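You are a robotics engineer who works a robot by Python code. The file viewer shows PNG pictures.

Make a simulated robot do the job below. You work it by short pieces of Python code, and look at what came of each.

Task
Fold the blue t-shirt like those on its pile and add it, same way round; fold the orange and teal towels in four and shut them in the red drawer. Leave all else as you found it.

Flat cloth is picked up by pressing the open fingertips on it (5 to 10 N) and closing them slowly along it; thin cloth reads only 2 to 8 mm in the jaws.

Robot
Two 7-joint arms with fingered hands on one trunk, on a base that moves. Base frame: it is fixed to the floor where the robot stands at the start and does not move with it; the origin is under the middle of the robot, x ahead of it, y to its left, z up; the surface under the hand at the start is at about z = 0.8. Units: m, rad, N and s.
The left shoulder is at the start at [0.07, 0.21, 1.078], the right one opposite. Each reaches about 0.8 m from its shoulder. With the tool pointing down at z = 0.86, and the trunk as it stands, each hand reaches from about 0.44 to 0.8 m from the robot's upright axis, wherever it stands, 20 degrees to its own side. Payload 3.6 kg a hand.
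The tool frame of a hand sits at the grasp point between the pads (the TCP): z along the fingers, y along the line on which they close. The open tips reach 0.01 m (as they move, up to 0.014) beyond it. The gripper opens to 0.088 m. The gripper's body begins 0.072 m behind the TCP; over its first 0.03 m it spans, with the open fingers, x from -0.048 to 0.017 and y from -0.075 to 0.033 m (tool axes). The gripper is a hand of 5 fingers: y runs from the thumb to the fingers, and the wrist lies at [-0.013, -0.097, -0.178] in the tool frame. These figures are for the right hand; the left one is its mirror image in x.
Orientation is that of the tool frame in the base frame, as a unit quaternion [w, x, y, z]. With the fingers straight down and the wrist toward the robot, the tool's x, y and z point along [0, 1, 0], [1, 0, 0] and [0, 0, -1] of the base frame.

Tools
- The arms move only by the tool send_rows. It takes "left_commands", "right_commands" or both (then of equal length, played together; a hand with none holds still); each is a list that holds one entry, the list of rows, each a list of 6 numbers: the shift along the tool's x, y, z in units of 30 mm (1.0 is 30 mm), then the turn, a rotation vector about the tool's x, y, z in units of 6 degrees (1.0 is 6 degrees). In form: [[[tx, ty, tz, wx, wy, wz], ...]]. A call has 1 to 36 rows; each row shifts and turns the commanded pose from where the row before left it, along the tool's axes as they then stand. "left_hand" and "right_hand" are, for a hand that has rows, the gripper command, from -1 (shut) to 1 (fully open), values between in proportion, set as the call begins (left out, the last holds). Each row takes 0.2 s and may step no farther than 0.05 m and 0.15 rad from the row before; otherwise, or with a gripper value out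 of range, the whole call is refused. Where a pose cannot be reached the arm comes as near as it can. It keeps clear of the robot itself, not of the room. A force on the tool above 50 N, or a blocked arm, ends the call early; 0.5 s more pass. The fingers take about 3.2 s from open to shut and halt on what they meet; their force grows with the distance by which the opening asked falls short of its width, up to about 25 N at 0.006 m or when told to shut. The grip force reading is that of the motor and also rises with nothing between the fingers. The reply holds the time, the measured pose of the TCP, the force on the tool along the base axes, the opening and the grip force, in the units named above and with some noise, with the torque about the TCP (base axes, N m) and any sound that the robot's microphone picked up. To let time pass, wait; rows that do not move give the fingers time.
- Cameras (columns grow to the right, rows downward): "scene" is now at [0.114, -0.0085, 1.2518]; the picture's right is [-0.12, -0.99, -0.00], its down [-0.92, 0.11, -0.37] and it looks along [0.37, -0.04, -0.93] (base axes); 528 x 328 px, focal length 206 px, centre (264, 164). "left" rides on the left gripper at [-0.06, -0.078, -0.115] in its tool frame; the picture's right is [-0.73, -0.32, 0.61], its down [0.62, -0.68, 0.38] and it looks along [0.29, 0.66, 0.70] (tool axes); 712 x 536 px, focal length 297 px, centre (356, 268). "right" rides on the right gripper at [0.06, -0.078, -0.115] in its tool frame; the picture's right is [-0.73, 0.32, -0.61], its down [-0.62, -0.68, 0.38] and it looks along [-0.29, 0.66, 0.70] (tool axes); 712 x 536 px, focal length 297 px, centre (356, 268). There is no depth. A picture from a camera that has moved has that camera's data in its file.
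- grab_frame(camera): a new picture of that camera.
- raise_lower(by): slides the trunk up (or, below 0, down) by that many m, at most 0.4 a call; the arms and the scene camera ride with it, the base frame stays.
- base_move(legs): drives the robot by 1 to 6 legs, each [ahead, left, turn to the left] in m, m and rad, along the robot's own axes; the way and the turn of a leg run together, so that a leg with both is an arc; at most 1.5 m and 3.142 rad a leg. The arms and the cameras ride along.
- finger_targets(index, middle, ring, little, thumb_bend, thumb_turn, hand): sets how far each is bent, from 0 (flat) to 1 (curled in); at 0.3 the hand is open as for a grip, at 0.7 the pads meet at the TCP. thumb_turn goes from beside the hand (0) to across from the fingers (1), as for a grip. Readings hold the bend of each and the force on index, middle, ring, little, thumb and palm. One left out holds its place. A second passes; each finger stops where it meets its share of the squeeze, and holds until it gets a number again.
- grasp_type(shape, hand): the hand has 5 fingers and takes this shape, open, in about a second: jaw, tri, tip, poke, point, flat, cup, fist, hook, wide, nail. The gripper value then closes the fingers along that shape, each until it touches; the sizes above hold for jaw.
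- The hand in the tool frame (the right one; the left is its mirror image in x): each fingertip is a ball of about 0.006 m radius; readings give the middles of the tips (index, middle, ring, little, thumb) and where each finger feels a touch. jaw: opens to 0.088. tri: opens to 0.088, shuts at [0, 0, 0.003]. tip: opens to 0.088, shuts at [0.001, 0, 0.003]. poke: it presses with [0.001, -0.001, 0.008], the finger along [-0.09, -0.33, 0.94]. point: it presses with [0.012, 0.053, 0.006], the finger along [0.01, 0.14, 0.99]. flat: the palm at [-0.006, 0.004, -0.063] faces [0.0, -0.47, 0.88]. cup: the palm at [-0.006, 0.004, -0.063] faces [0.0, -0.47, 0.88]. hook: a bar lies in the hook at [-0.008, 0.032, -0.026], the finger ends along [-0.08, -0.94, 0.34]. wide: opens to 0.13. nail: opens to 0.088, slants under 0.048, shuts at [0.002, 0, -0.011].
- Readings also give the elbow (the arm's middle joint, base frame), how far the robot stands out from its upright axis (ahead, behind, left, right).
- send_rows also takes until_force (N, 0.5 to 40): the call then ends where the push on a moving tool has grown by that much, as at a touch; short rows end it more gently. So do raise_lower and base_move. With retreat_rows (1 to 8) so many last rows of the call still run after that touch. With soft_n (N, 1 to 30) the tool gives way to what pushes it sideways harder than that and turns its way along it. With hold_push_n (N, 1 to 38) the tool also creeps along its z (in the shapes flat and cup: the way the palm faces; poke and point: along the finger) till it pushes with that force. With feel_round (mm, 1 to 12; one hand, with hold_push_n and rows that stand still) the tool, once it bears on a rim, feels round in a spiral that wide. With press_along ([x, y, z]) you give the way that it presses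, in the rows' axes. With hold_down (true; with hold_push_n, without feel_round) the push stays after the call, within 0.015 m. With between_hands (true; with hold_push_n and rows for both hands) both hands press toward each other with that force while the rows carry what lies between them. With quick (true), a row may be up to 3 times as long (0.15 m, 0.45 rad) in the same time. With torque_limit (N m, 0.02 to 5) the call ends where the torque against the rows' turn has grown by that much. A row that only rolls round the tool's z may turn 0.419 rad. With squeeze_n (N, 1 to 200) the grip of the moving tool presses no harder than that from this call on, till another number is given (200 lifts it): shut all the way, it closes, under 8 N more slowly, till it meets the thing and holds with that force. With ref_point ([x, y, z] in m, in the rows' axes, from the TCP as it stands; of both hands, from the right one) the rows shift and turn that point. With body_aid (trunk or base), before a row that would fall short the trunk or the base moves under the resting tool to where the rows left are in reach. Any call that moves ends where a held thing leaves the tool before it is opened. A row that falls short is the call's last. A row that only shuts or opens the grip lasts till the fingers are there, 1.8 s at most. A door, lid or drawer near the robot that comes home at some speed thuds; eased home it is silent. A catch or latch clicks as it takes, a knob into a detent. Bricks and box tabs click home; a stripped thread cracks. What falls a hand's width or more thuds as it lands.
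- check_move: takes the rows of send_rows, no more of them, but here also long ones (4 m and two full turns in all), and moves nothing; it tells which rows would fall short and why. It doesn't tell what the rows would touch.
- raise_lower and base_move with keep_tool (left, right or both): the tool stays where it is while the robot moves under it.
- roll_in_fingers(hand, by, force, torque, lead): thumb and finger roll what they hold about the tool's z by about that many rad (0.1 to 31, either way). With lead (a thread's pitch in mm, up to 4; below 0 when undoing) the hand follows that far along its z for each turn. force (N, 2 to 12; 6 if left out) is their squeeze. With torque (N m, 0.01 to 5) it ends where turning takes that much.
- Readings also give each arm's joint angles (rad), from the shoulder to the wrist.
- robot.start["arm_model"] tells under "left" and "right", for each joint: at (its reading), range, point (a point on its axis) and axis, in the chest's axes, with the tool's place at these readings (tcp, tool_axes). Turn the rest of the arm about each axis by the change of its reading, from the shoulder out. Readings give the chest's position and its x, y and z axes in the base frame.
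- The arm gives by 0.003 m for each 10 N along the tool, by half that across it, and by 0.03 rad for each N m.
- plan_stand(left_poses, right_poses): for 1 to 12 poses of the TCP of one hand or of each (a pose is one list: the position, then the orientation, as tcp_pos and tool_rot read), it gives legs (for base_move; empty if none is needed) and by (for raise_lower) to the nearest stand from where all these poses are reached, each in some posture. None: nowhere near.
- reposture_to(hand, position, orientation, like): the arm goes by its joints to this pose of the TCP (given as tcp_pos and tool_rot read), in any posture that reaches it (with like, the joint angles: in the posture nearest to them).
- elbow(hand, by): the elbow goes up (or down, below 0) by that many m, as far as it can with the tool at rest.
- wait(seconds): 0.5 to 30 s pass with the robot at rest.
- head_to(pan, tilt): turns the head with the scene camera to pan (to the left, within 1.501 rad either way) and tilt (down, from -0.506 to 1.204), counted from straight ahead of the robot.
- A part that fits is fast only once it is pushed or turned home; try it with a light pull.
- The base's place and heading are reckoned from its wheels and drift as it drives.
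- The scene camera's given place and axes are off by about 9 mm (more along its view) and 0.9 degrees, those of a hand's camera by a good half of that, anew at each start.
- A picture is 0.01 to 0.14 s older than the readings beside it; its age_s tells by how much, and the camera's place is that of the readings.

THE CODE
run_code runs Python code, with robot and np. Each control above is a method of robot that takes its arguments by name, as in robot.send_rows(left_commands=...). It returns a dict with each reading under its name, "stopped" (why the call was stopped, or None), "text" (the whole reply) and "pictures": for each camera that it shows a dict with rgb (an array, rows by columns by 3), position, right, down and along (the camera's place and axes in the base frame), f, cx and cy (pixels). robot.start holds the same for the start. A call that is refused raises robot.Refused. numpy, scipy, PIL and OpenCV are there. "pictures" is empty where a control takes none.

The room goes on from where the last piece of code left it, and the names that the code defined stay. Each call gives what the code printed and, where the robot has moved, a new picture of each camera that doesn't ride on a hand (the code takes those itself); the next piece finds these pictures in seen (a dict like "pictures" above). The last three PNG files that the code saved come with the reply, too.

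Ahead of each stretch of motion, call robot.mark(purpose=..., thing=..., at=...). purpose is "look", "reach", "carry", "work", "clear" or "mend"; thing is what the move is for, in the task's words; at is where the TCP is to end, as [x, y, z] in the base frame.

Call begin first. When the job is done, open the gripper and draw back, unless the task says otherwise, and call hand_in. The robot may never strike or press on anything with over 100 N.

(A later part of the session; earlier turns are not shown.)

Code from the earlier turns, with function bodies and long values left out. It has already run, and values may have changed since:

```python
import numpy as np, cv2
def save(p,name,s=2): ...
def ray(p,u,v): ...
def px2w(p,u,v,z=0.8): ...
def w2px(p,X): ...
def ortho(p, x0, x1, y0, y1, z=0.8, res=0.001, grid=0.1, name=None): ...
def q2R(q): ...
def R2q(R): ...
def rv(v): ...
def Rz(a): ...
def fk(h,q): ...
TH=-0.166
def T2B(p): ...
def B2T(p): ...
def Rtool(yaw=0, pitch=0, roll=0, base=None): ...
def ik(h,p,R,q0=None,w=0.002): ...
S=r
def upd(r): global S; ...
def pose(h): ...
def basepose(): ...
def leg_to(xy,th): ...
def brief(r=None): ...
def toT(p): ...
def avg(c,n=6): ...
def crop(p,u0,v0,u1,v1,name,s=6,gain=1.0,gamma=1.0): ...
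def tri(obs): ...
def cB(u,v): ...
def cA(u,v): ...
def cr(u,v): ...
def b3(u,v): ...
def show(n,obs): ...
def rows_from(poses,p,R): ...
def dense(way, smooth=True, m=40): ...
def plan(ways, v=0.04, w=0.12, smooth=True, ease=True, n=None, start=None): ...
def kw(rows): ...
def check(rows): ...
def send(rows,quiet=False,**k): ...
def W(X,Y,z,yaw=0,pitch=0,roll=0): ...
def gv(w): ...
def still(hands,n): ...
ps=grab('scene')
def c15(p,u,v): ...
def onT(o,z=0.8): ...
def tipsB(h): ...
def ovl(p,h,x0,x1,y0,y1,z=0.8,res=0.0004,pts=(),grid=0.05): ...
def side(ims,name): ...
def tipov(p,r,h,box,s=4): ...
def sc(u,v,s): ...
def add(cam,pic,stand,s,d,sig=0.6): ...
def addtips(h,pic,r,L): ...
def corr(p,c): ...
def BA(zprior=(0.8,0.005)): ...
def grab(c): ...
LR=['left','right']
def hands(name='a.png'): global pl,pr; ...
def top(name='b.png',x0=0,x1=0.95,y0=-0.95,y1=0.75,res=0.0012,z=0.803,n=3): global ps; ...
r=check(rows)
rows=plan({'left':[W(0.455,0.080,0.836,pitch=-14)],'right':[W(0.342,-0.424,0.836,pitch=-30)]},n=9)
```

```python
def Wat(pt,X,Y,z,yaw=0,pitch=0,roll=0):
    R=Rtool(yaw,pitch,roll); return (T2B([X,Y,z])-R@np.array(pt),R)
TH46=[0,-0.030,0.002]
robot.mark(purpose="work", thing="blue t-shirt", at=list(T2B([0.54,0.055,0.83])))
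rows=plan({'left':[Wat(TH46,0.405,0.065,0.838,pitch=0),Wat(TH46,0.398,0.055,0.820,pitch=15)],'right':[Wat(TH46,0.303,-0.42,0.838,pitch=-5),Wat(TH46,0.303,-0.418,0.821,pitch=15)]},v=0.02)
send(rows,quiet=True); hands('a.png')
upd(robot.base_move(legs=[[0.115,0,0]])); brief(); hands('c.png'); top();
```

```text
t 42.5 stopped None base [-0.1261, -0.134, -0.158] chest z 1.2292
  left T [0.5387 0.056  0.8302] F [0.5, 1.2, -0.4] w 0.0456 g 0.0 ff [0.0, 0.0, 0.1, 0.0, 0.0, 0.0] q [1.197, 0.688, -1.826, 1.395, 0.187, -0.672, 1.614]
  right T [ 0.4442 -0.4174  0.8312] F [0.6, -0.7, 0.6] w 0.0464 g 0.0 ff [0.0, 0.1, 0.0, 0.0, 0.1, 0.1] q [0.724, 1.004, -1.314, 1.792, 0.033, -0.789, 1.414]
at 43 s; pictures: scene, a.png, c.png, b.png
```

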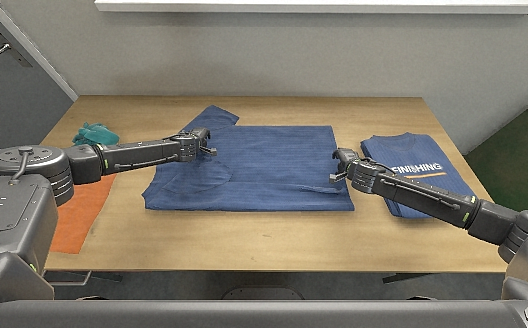

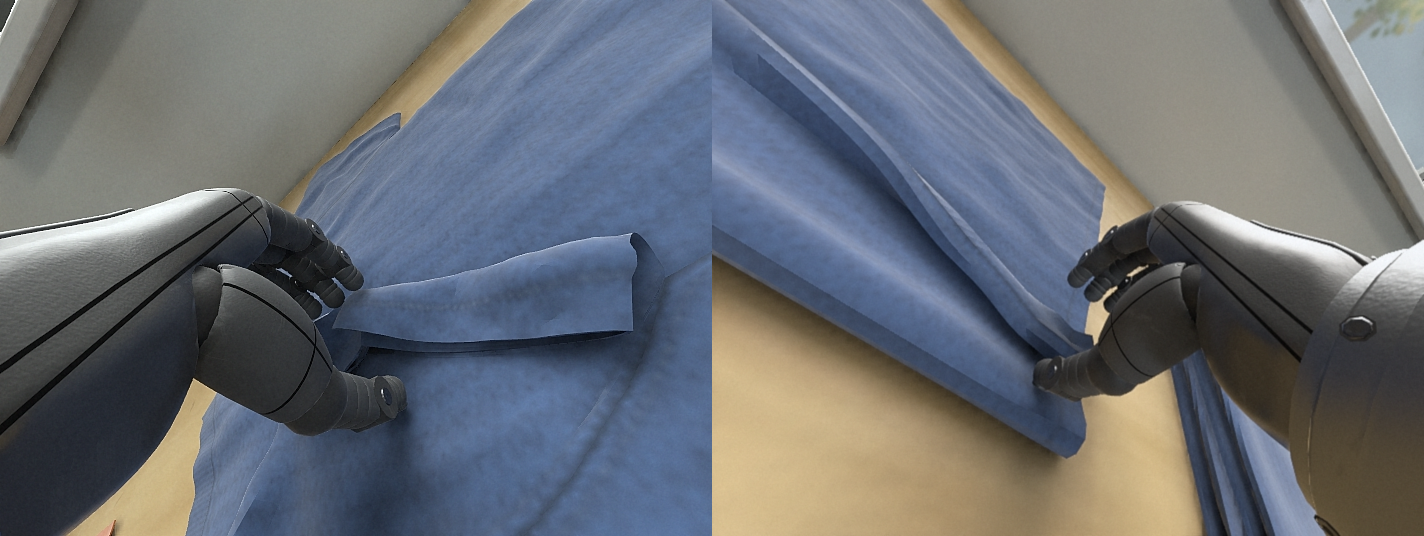

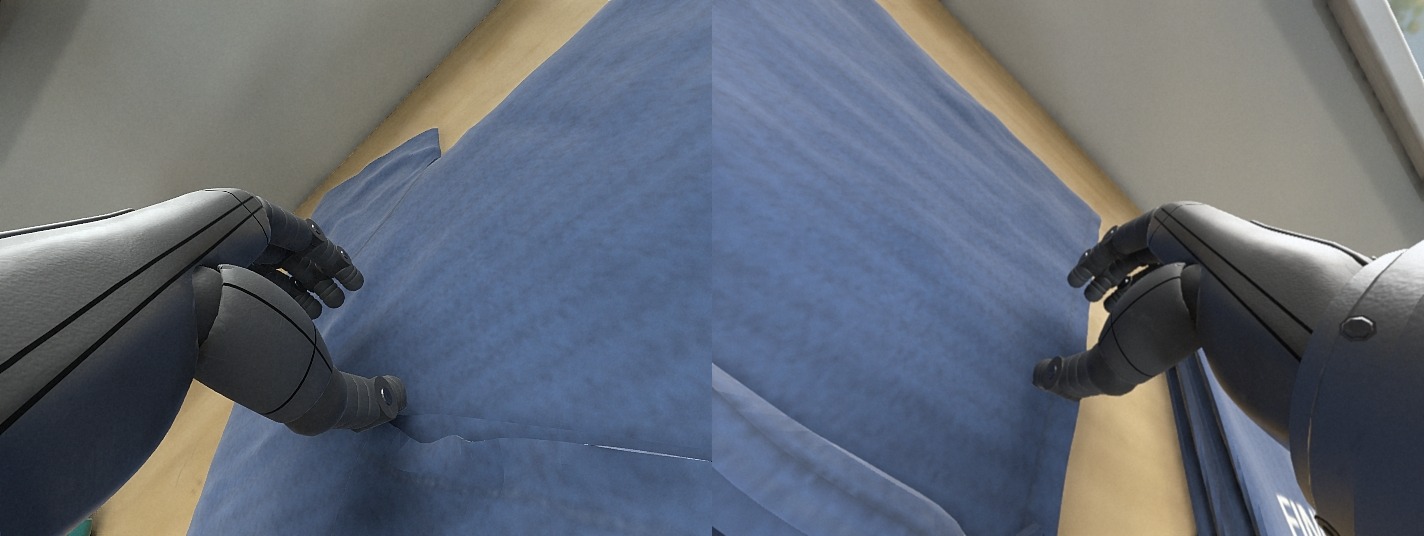

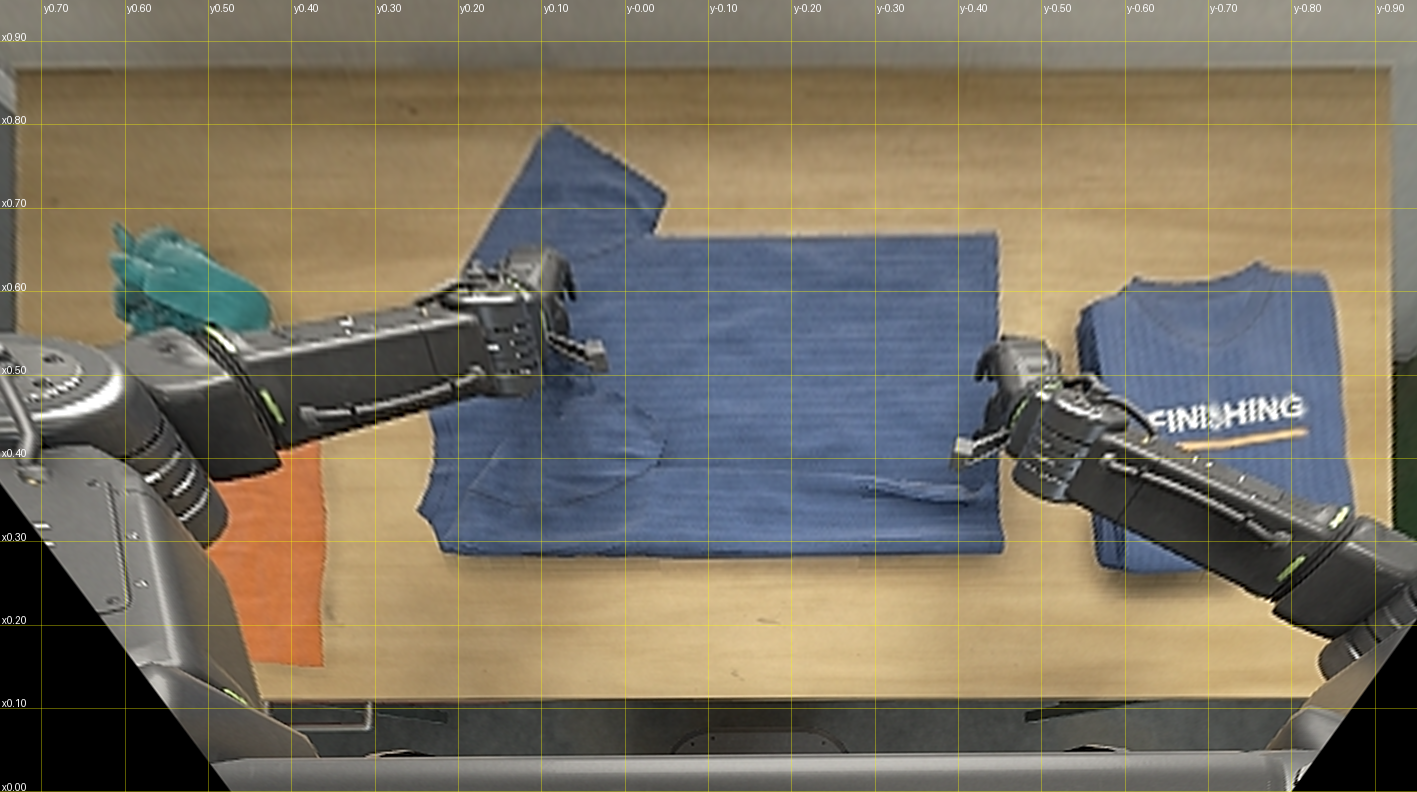

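```python
brief()
ps=avg('scene',5)
crop(ps,260,150,380,225,'a.png',10,1.3,0.8)
pr=avg('right',3); crop(pr,0,300,460,536,'b.png',3,1.3,0.8)
```

```text
t 42.5 stopped None base [-0.1261, -0.134, -0.158] chest z 1.2292
  left T [0.5387 0.056  0.8302] F [0.5, 1.2, -0.4] w 0.0456 g 0.0 ff [0.0, 0.0, 0.1, 0.0, 0.0, 0.0] q [1.197, 0.688, -1.826, 1.395, 0.187, -0.672, 1.614]
  right T [ 0.4442 -0.4174  0.8312] F [0.6, -0.7, 0.6] w 0.0464 g 0.0 ff [0.0, 0.1, 0.0, 0.0, 0.1, 0.1] q [0.724, 1.004, -1.314, 1.792, 0.033, -0.789, 1.414]
at 43 s; pictures: a.png, b.png
```

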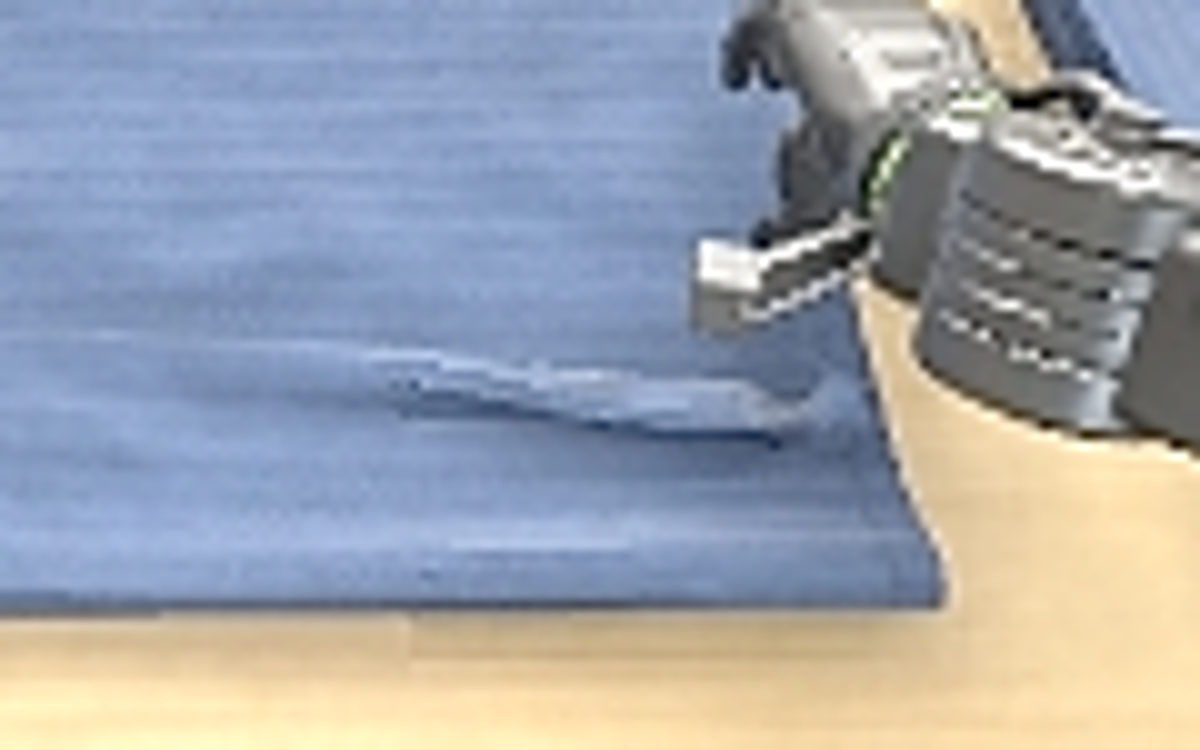

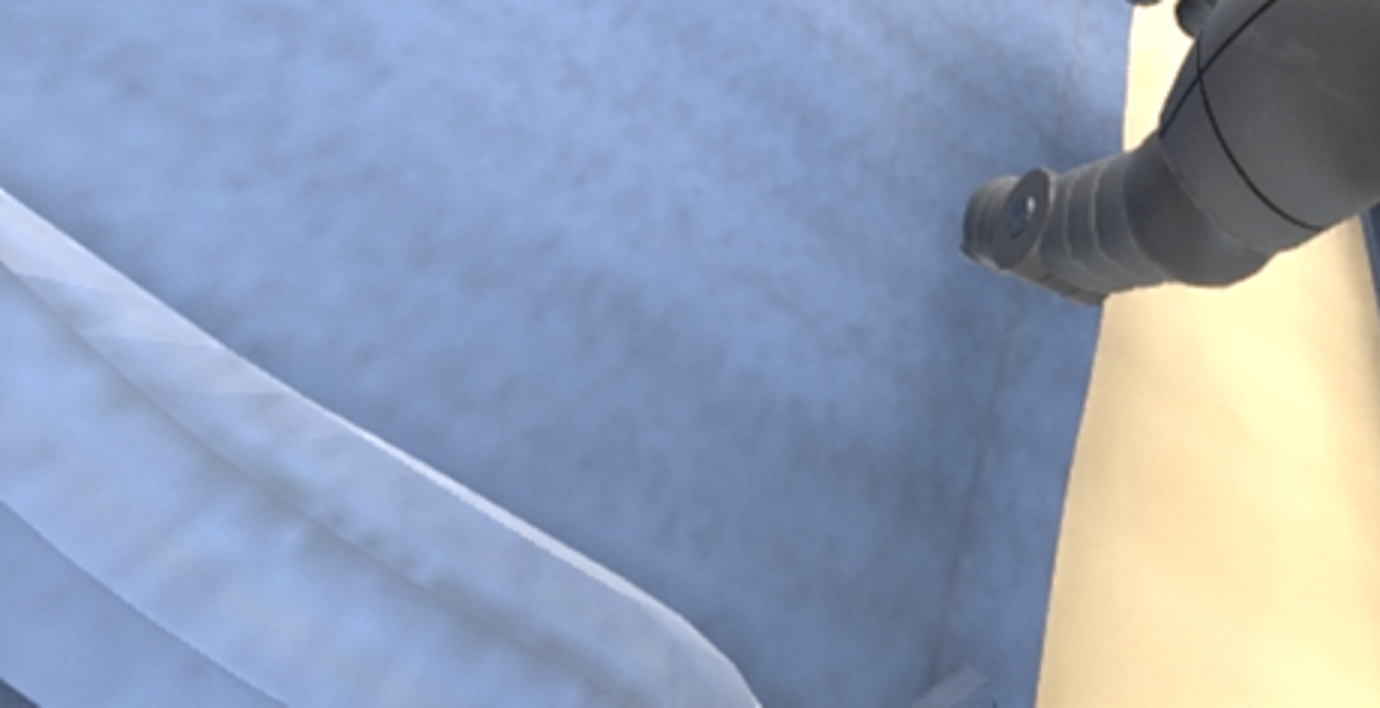

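```python
robot.mark(purpose="work", thing="blue t-shirt", at=list(T2B([0.45,-0.365,0.835])))
Lp=pose('left')
Lw=[W(0.545+0.004*i,0.056+0.004*i,0.84+0.006*i,pitch=15-2*i) for i in range(1,7)]
rows=plan({'left':Lw,'right':[Wat(TH46,0.39,-0.40,0.85,pitch=15),Wat(TH46,0.325,-0.37,0.848,pitch=15),Wat(TH46,0.315,-0.365,0.822,pitch=15),Wat(TH46,0.345,-0.365,0.818,pitch=15),Wat(TH46,0.40,-0.365,0.819,pitch=15),Wat(TH46,0.44,-0.375,0.85,pitch=10)]},v=0.022)
send(rows); hands(); top();
```

```text
t 45.9 stopped None base [-0.1261, -0.134, -0.158] chest z 1.2288
  left T [0.5697 0.0798 0.8752] F [0.3, 0.0, -1.1] w 0.0456 g 0.0 ff [0.0, 0.1, 0.0, 0.1, 0.1, 0.0] q [1.44, 0.628, -1.97, 1.216, 0.937, -0.585, 1.084]
  right T [ 0.4693 -0.3751  0.8566] F [-0.3, -0.5, 0.2] w 0.0464 g 0.1 ff [0.0, 0.0, 0.0, 0.0, 0.0, 0.0] q [0.867, 0.89, -1.332, 1.761, 0.29, -0.916, 1.239]
["left joints allow a turn about the tool's z of: [0.175, -1.396]", "right joints allow a turn about the tool's z of: [0.698, -0.698]"]
at 46 s; pictures: scene, a.png, b.png
```

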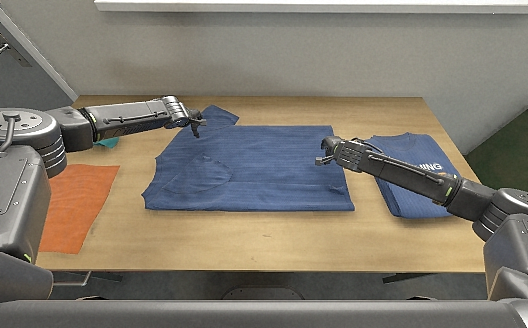

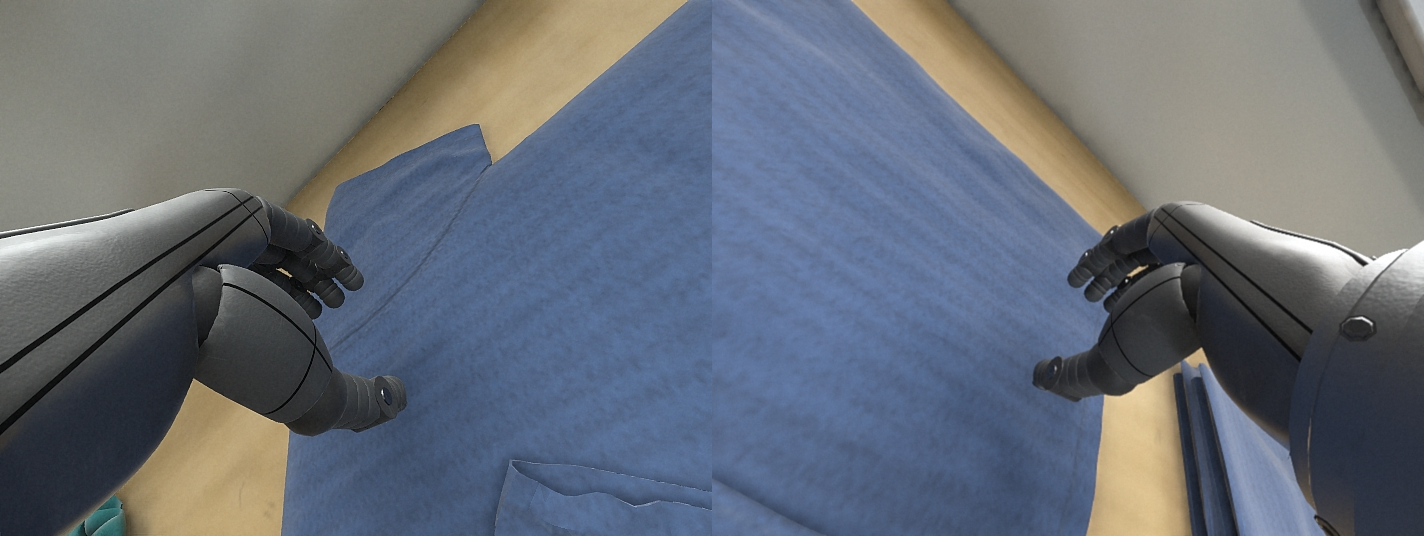

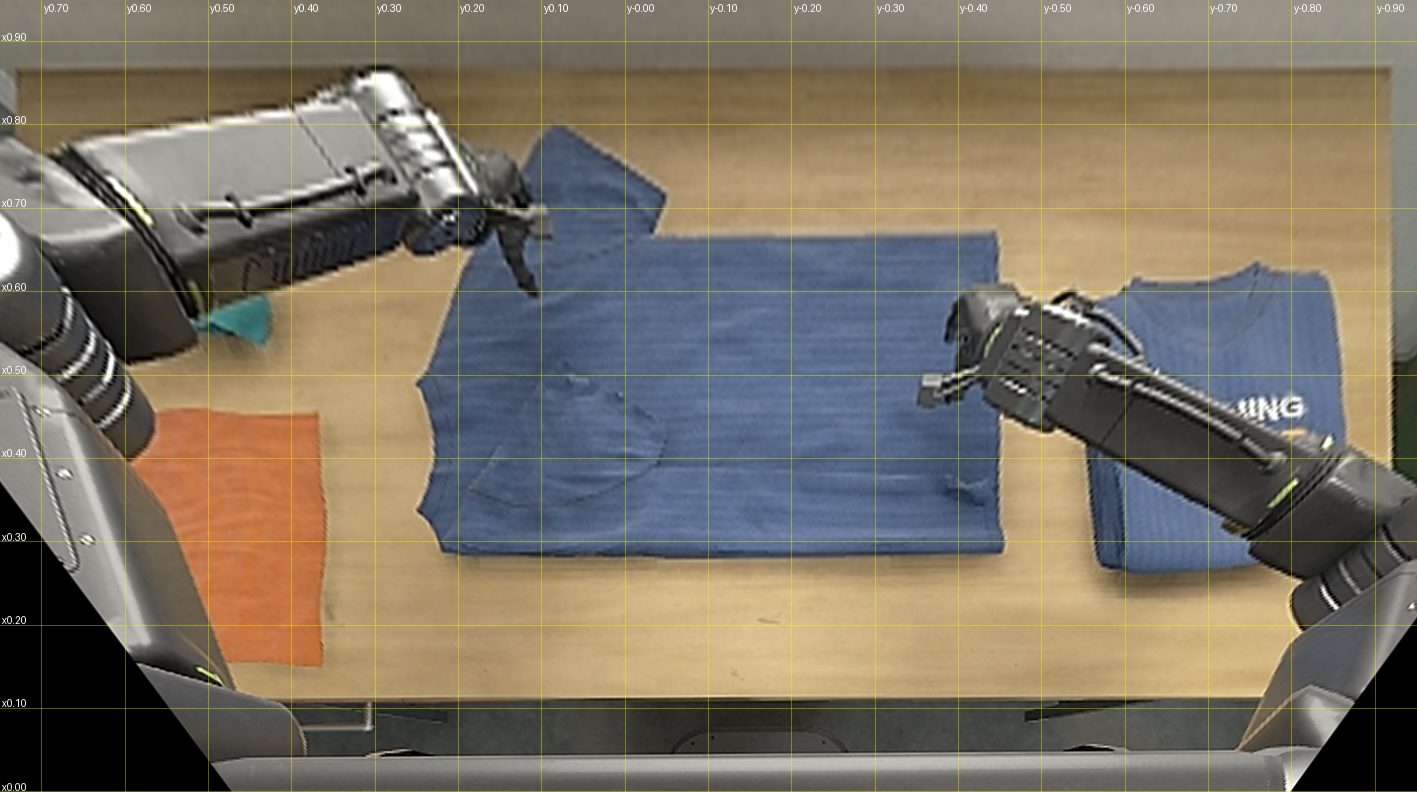

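```python
def baseT():
    b=basepose(); p=B2T([b[0],b[1],0]); return np.round([p[0],p[1],np.degrees(b[2]-TH)],3)
def goT(X,Y,deg,**k):
    return upd(robot.base_move(legs=[leg_to(T2B([X,Y,0]),TH+np.radians(deg))],**k))
robot.mark(purpose="reach", thing="blue t-shirt", at=list(T2B([0.76,0.075,0.81])))
goT(0.005,-0.15,-11); brief(); print(baseT(),S['stands out'])
hands(); top()
check(plan({'left':[W(0.762,0.075,0.84),W(0.762,0.075,0.805)],'right':[W(0.638,-0.418,0.84),W(0.638,-0.418,0.805)]}));
```

```text
t 48.0 stopped None base [-0.0185, -0.1654, -0.356] chest z 1.2288
  left T [ 0.7126 -0.0618  0.8759] F [0.8, 0.0, -0.9] w 0.0456 g 0.1 ff [0.1, 0.1, 0.0, 0.0, 0.0, 0.0] q [1.442, 0.627, -1.972, 1.216, 0.939, -0.592, 1.08]
  right T [ 0.5261 -0.4891  0.8573] F [-0.6, 0.3, 0.4] w 0.0464 g 0.1 ff [0.0, 0.1, 0.1, 0.0, 0.1, 0.0] q [0.867, 0.89, -1.33, 1.763, 0.288, -0.918, 1.239]
[ 9.0000e-03 -1.6600e-01 -1.0886e+01] [0.72, 0.27, 0.44, 0.5]
every row is in reach
left fingertips at the last pose, as now bent (base frame): [[0.792, -0.062, 0.802], [0.795, -0.048, 0.801], [0.798, -0.035, 0.805], [0.801, -0.022, 0.814], [0.735, -0.048, 0.801]]
right fingertips at the last pose, as now bent (base frame): [[0.59, -0.517, 0.802], [0.588, -0.531, 0.802], [0.585, -0.545, 0.805], [0.585, -0.558, 0.815], [0.531, -0.512, 0.802]]
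at 48 s; pictures: scene, a.png, b.png
```

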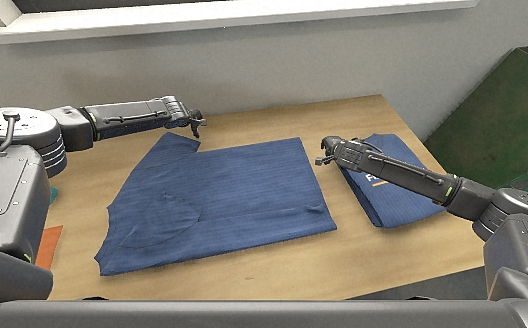

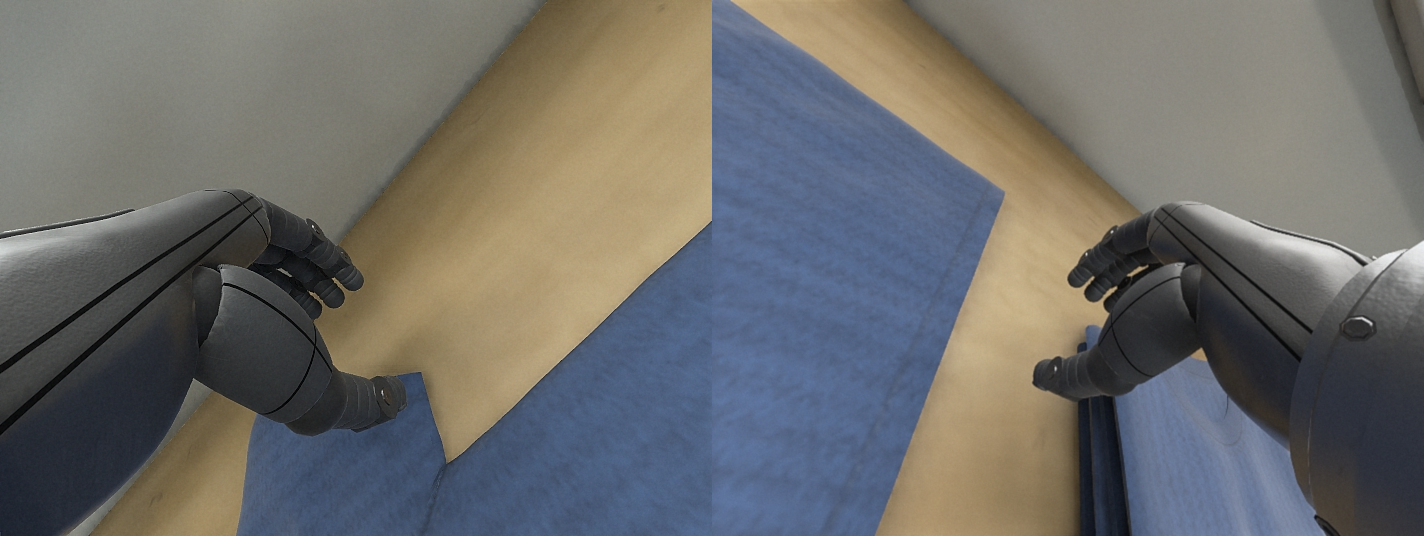

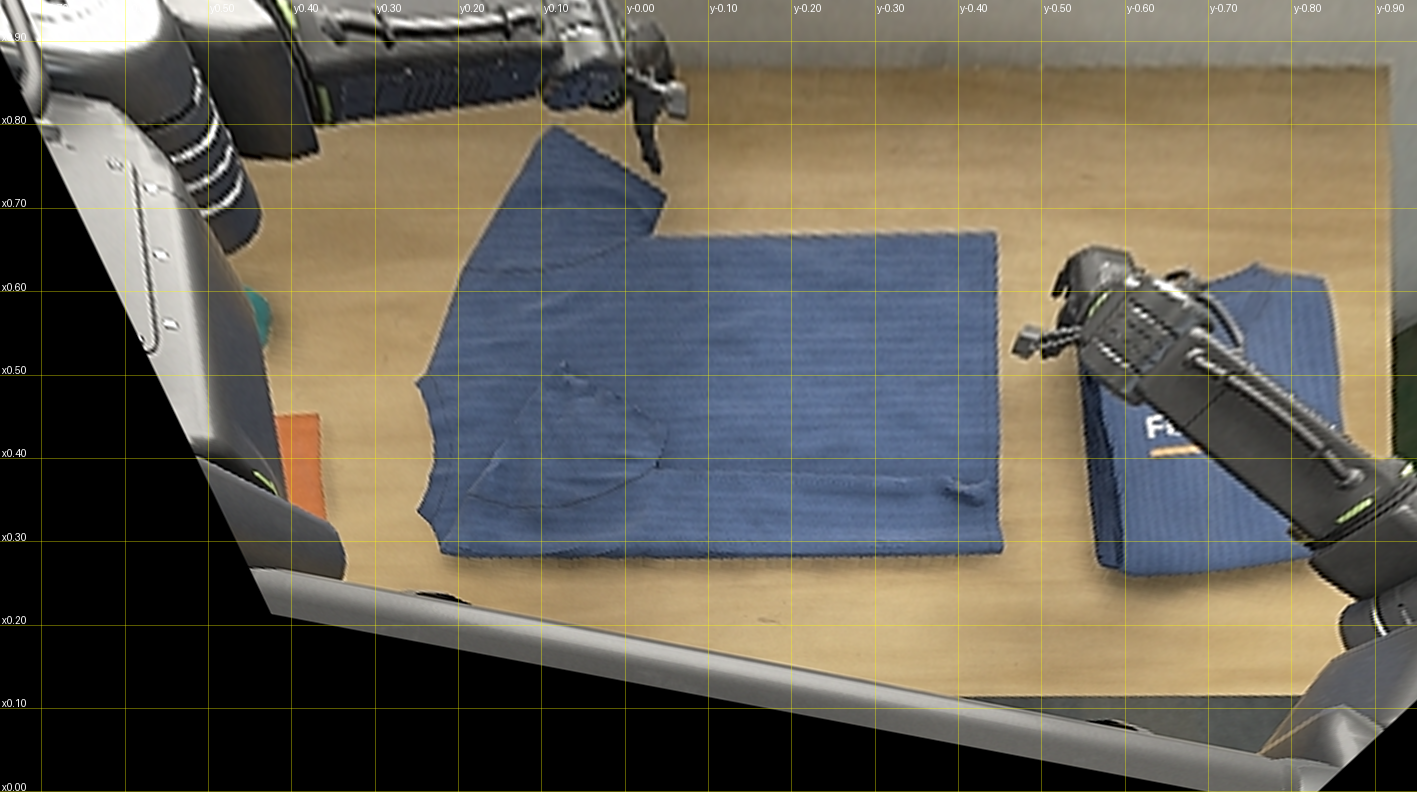

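```python
robot.mark(purpose="reach", thing="blue t-shirt", at=list(T2B([0.761,0.074,0.81])))
send(plan({'left':[W(0.755,0.06,0.85),W(0.761,0.074,0.817)],'right':[W(0.63,-0.425,0.845),W(0.638,-0.418,0.817)]},v=0.025),left_hand=gv(0.036),right_hand=gv(0.036),quiet=True)
send(still(LR,7),hold_push_n=7); hands('a.png')
```

```text
t 52.6 stopped None base [-0.0185, -0.1654, -0.356] chest z 1.2288
  left T [0.7624 0.0732 0.812 ] F [-0.8, 0.2, 9.0] w 0.0347 g 0.1 ff [0.1, 0.0, 0.0, 0.0, 0.0, 0.0] q [1.185, 0.471, -1.775, 0.419, 1.618, -0.463, 0.25]
  right T [ 0.6379 -0.4181  0.8112] F [-0.7, -0.6, 5.2] w 0.0359 g 0.0 ff [0.0, 0.1, 0.0, 0.0, 0.1, 0.0] q [1.045, 0.379, -1.398, 0.976, 0.789, -0.71, 0.646]
["left joints allow a turn about the tool's z of: [0.0, 0.0]", "right joints allow a turn about the tool's z of: [1.047, -0.175]"]
at 53 s; pictures: scene, a.png
```

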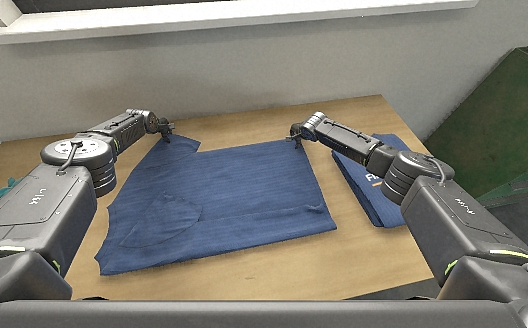

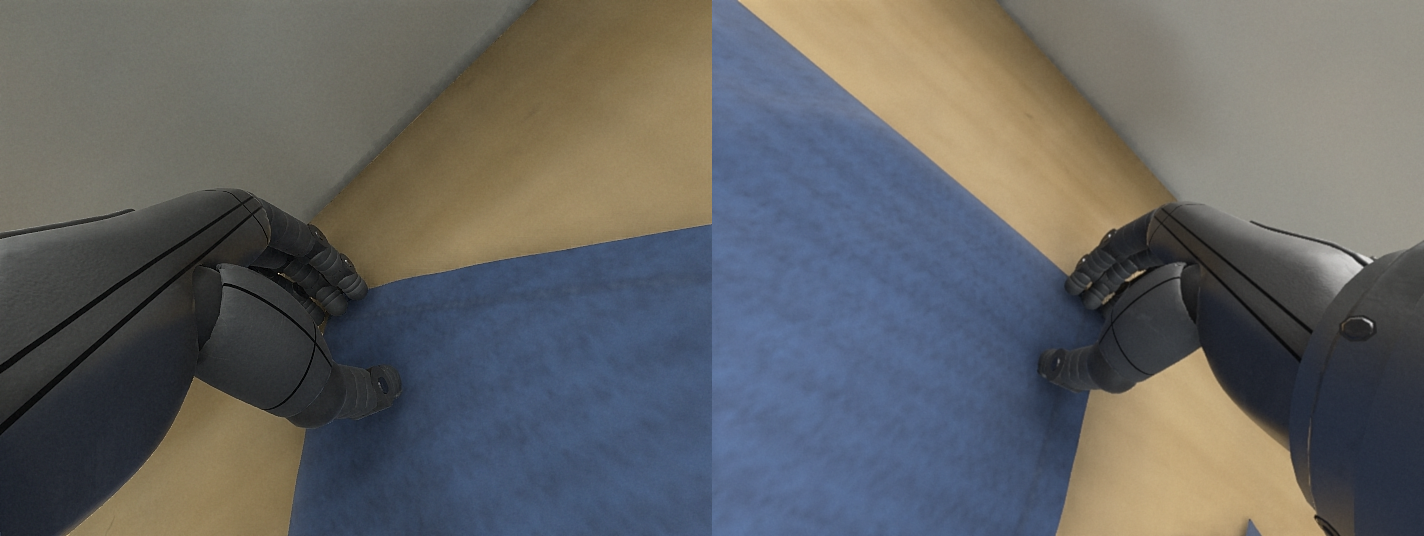

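```python
robot.mark(purpose="work", thing="blue t-shirt", at=list(T2B([0.74,0.074,0.87])))
send(still(LR,8),hold_push_n=7,left_hand=-1,right_hand=-1); hands('a.png')
send(plan({'left':[W(0.752,0.074,0.835,pitch=2),W(0.738,0.074,0.865,pitch=4)],'right':[W(0.635,-0.418,0.825,pitch=2),W(0.629,-0.418,0.838,pitch=5)]},v=0.015)); hands('c.png'); top();
```

```text
t 56.5 stopped None base [-0.0185, -0.1654, -0.356] chest z 1.2288
  left T [0.7608 0.0734 0.8121] F [-0.5, 1.1, 5.6] w 0.0 g 25.4 ff [0.0, 0.0, 0.0, 0.1, 0.0, 0.0] q [1.19, 0.482, -1.782, 0.442, 1.6, -0.466, 0.272]
  right T [ 0.6382 -0.4174  0.8118] F [-2.3, -0.2, 7.0] w 0.0 g 25.4 ff [0.0, 0.0, 0.0, 0.0, 0.1, 0.1] q [1.045, 0.377, -1.396, 0.974, 0.789, -0.71, 0.646]
["left joints allow a turn about the tool's z of: [0.0, 0.0]", "right joints allow a turn about the tool's z of: [1.047, -0.175]"]
t 58.1 stopped None base [-0.0185, -0.1654, -0.356] chest z 1.2286
  left T [0.738  0.0737 0.8625] F [-0.3, 0.6, -0.7] w 0.0 g 24.8 ff [0.0, 0.0, 0.0, 0.1, 0.0, 0.1] q [1.393, 0.771, -1.967, 1.059, 1.045, -0.487, 0.979]
  right T [ 0.63   -0.4182  0.8345] F [0.2, 0.2, 0.6] w 0.0 g 25.0 ff [0.0, 0.1, 0.0, 0.0, 0.0, 0.0] q [1.021, 0.487, -1.368, 1.196, 0.623, -0.738, 0.803]
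["left joints allow a turn about the tool's z of: [0.0, -1.222]", "right joints allow a turn about the tool's z of: [1.396, -0.349]"]
at 58 s; pictures: scene, a.png, c.png, b.png
```

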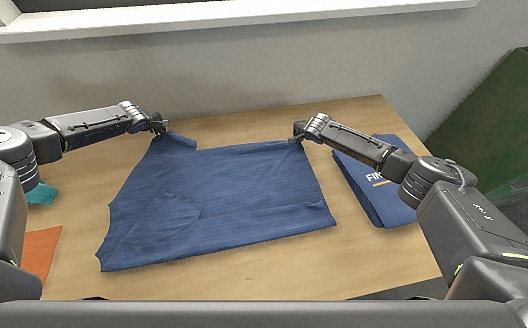

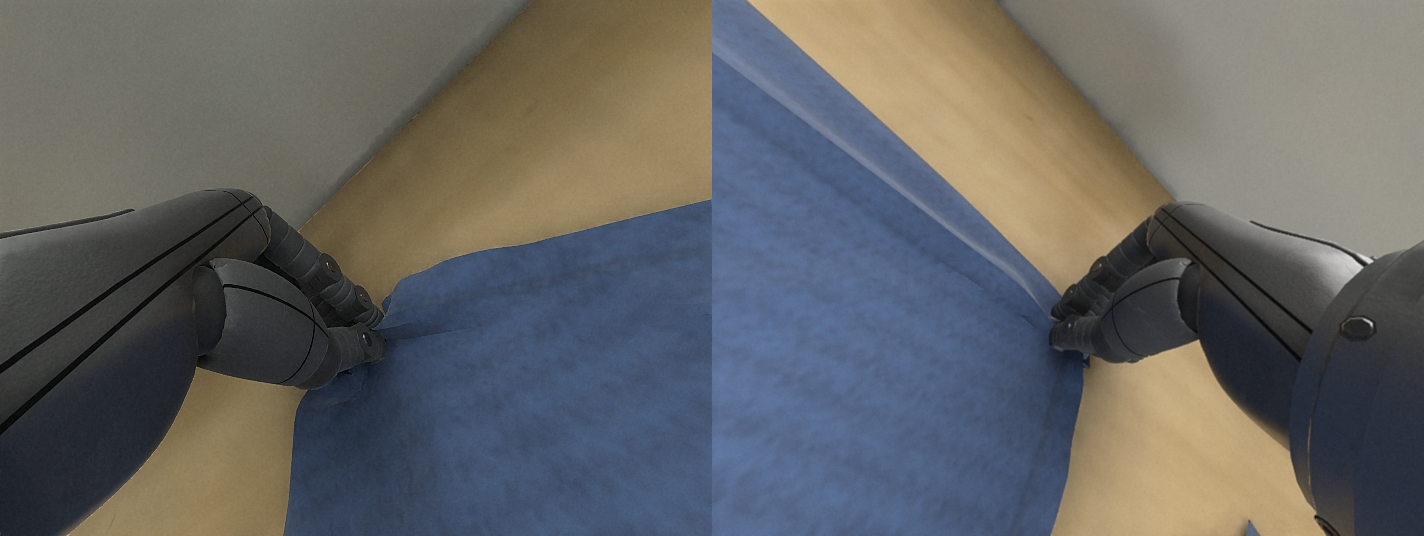

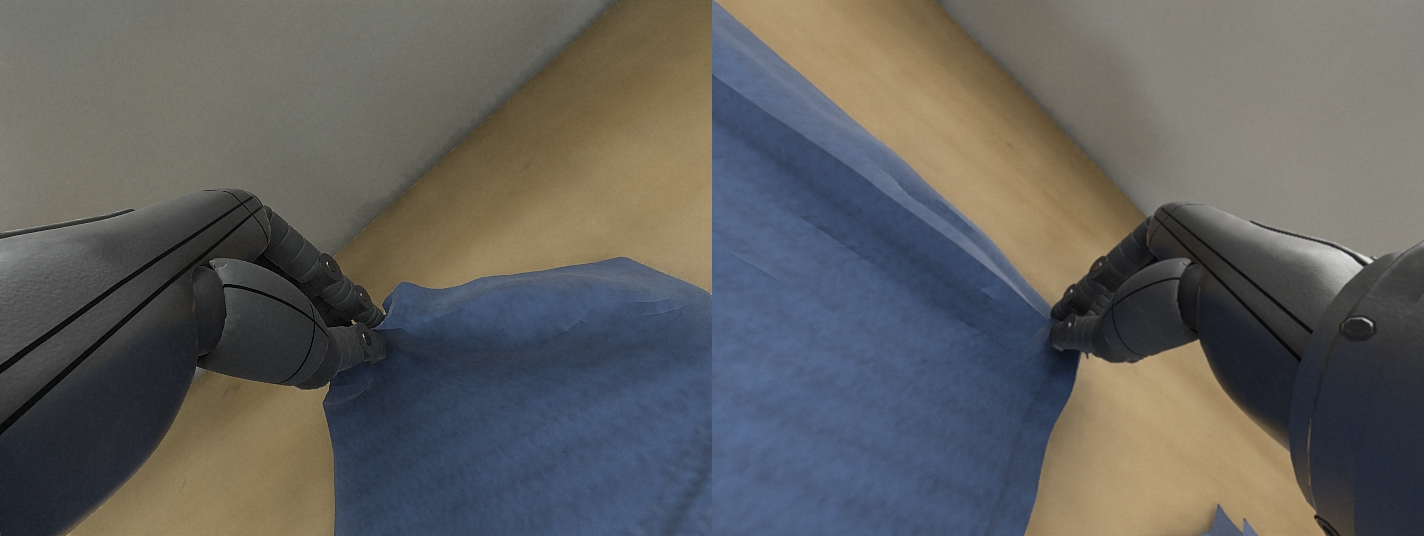

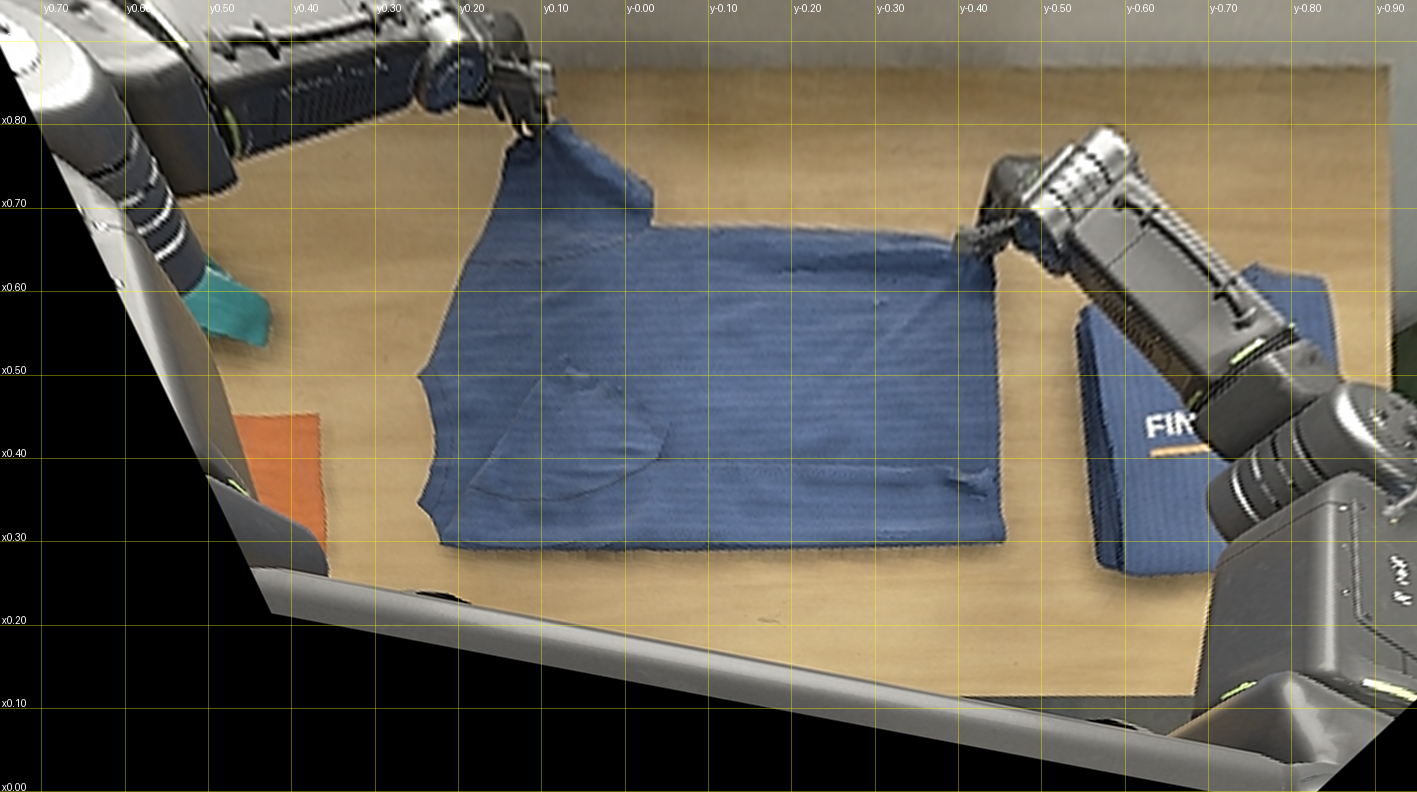

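```python
robot.mark(purpose="work", thing="blue t-shirt", at=list(T2B([0.368,0.074,0.84])))
rows=plan({'left':[W(0.685,0.074,0.935,pitch=8),W(0.557,0.074,0.985,pitch=14),W(0.43,0.074,0.935,pitch=20),W(0.368,0.074,0.845,pitch=25)],
           'right':[W(0.608,-0.420,0.862,pitch=12),W(0.565,-0.421,0.875,pitch=20),W(0.528,-0.422,0.862,pitch=28),W(0.508,-0.422,0.838,pitch=35)]},v=0.025)
r=check(rows)
if 'every row is in reach' in r['text']:
    send(rows); hands(); top()
```

```text
left hand would fall short: row 15, 16, 17 (row 15: joint 4 at its end (1 is at the shoulder); short by 0.011 m and 0.0 rad; another posture of the arm reaches the last pose; with body_aid the robot looks for a place from which the rows are in reach)
left fingertips at the last pose, as now bent (base frame): [[0.379, 0.007, 0.841], [0.38, 0.022, 0.841], [0.378, 0.036, 0.842], [0.378, 0.05, 0.853], [0.37, 0.014, 0.837]]
right fingertips at the last pose, as now bent (base frame): [[0.435, -0.496, 0.836], [0.434, -0.509, 0.836], [0.426, -0.523, 0.837], [0.419, -0.535, 0.846], [0.425, -0.5, 0.831]]
at 58 s; pictures: scene
```

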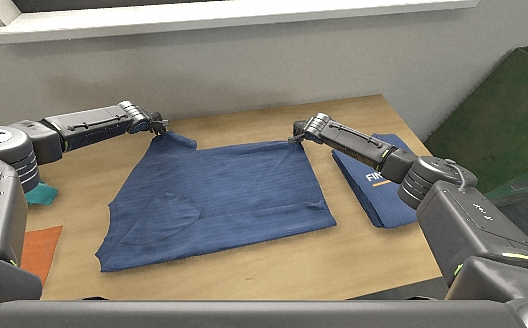

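```python
Rw=[W(0.608,-0.420,0.862,pitch=12),W(0.565,-0.421,0.875,pitch=20),W(0.528,-0.422,0.862,pitch=28),W(0.508,-0.422,0.838,pitch=35)]
for pm,pe in [(8,22),(4,15),(0,10)]:
    rows=plan({'left':[W(0.685,0.074,0.935,pitch=4),W(0.557,0.074,0.975,pitch=4),W(0.43,0.074,0.92,pitch=pm),W(0.368,0.074,0.845,pitch=pe)],'right':Rw},v=0.025)
    r=robot.check_move(**kw(rows)); print(r['text'].split('\n')[0])
    if 'every row is in reach' in r['text']:
        send(rows); hands(); top(); break
```

```text
every row is in reach
t 62.9 stopped None base [-0.0185, -0.1654, -0.356] chest z 1.2293
  left T [0.3669 0.0752 0.8439] F [0.5, 0.8, -0.2] w 0.0 g 25.2 ff [0.1, 0.1, 0.0, 0.0, 0.0, 0.0] q [0.852, 1.381, -2.168, 2.375, -0.737, -1.353, 2.155]
  right T [ 0.507  -0.4223  0.8378] F [-0.2, 0.1, 1.0] w 0.0 g 24.5 ff [0.1, 0.1, 0.1, 0.1, 0.0, 0.1] q [0.414, 0.803, -1.103, 1.801, -0.644, -0.698, 1.597]
["left joints allow a turn about the tool's z of: [1.222, 0.0]", "right joints allow a turn about the tool's z of: [1.571, -4.887]"]
at 63 s; pictures: scene, a.png, b.png
```

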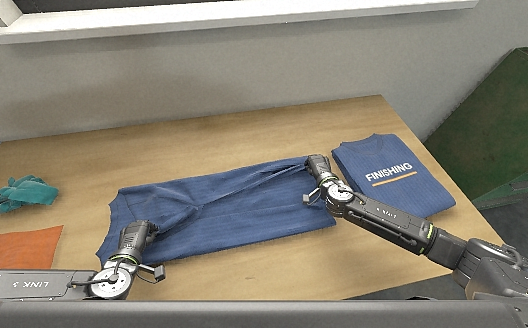

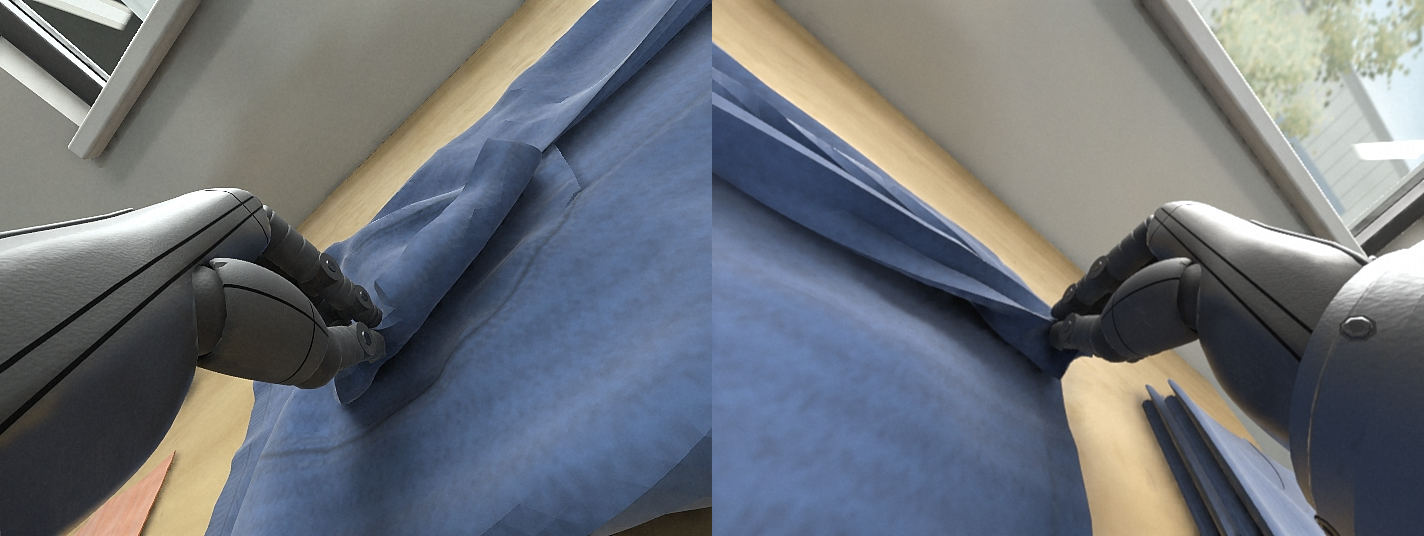

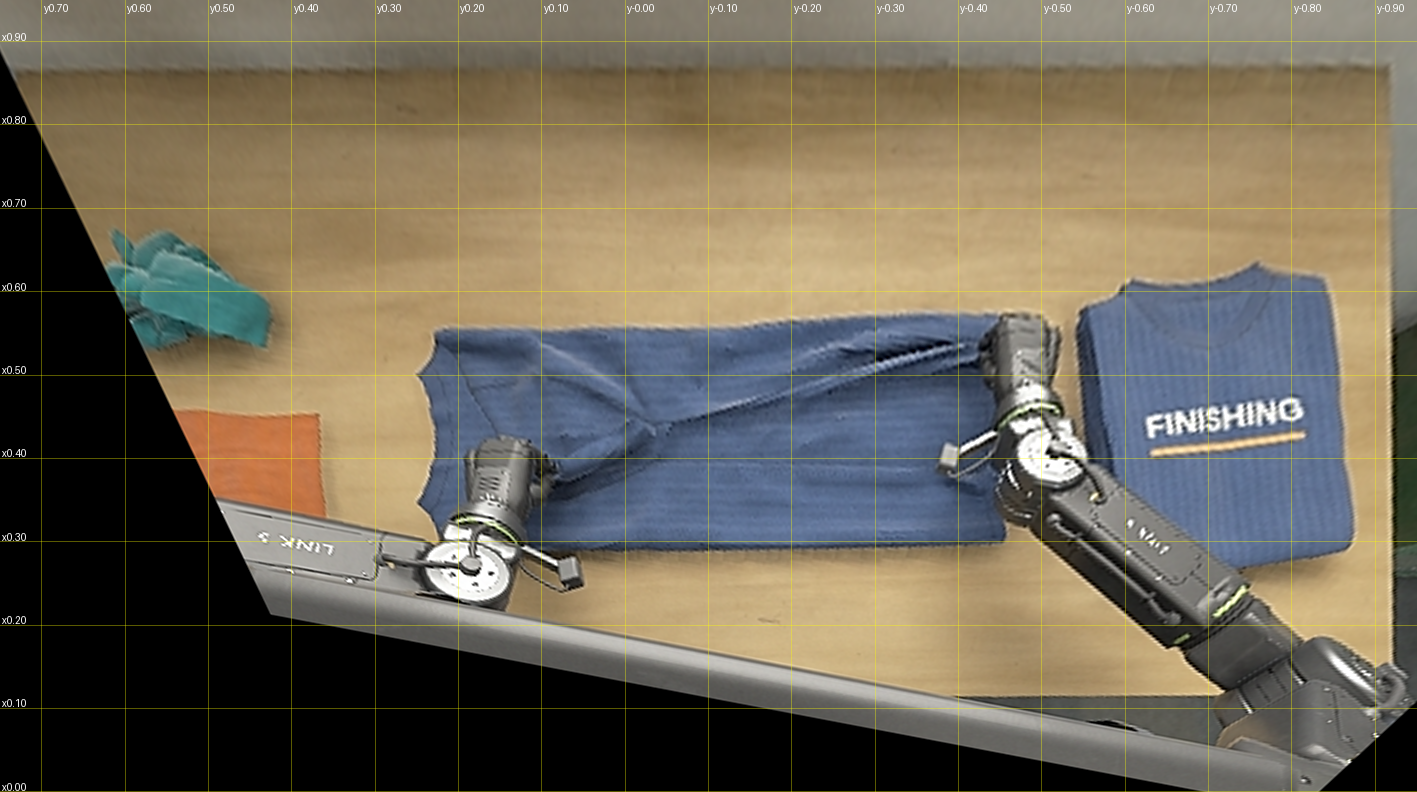

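```python
robot.mark(purpose="clear", thing="blue t-shirt", at=list(T2B([0.37,0.06,0.85])))
send(plan({'right':[W(0.496,-0.422,0.834,pitch=33)]},n=2),quiet=True)
send(plan({'left':[W(0.368,0.074,0.848,pitch=8)],'right':[W(0.498,-0.420,0.842,pitch=15)]},n=9),left_hand=gv(0.046),right_hand=gv(0.046)); hands(); top(res=0.0008,x0=0.1,x1=0.8,y0=-0.7,y1=0.4);
```

```text
t 67.1 stopped None base [-0.0185, -0.1654, -0.356] chest z 1.2282
  left T [0.3699 0.0743 0.8467] F [0.3, 0.2, -1.6] w 0.0456 g 0.1 ff [0.0, 0.0, 0.0, 0.1, 0.0, 0.0] q [0.876, 1.478, -1.977, 2.442, -0.335, -1.131, 1.93]
  right T [ 0.4981 -0.4206  0.8418] F [-0.5, 0.4, 0.6] w 0.046 g 0.1 ff [0.0, 0.0, 0.0, 0.1, 0.0, 0.0] q [0.693, 0.85, -1.267, 1.88, 0.068, -0.867, 1.213]
["left joints allow a turn about the tool's z of: [0.873, -0.175]", "right joints allow a turn about the tool's z of: [0.698, -0.873]"]
at 67 s; pictures: scene, a.png, b.png
```

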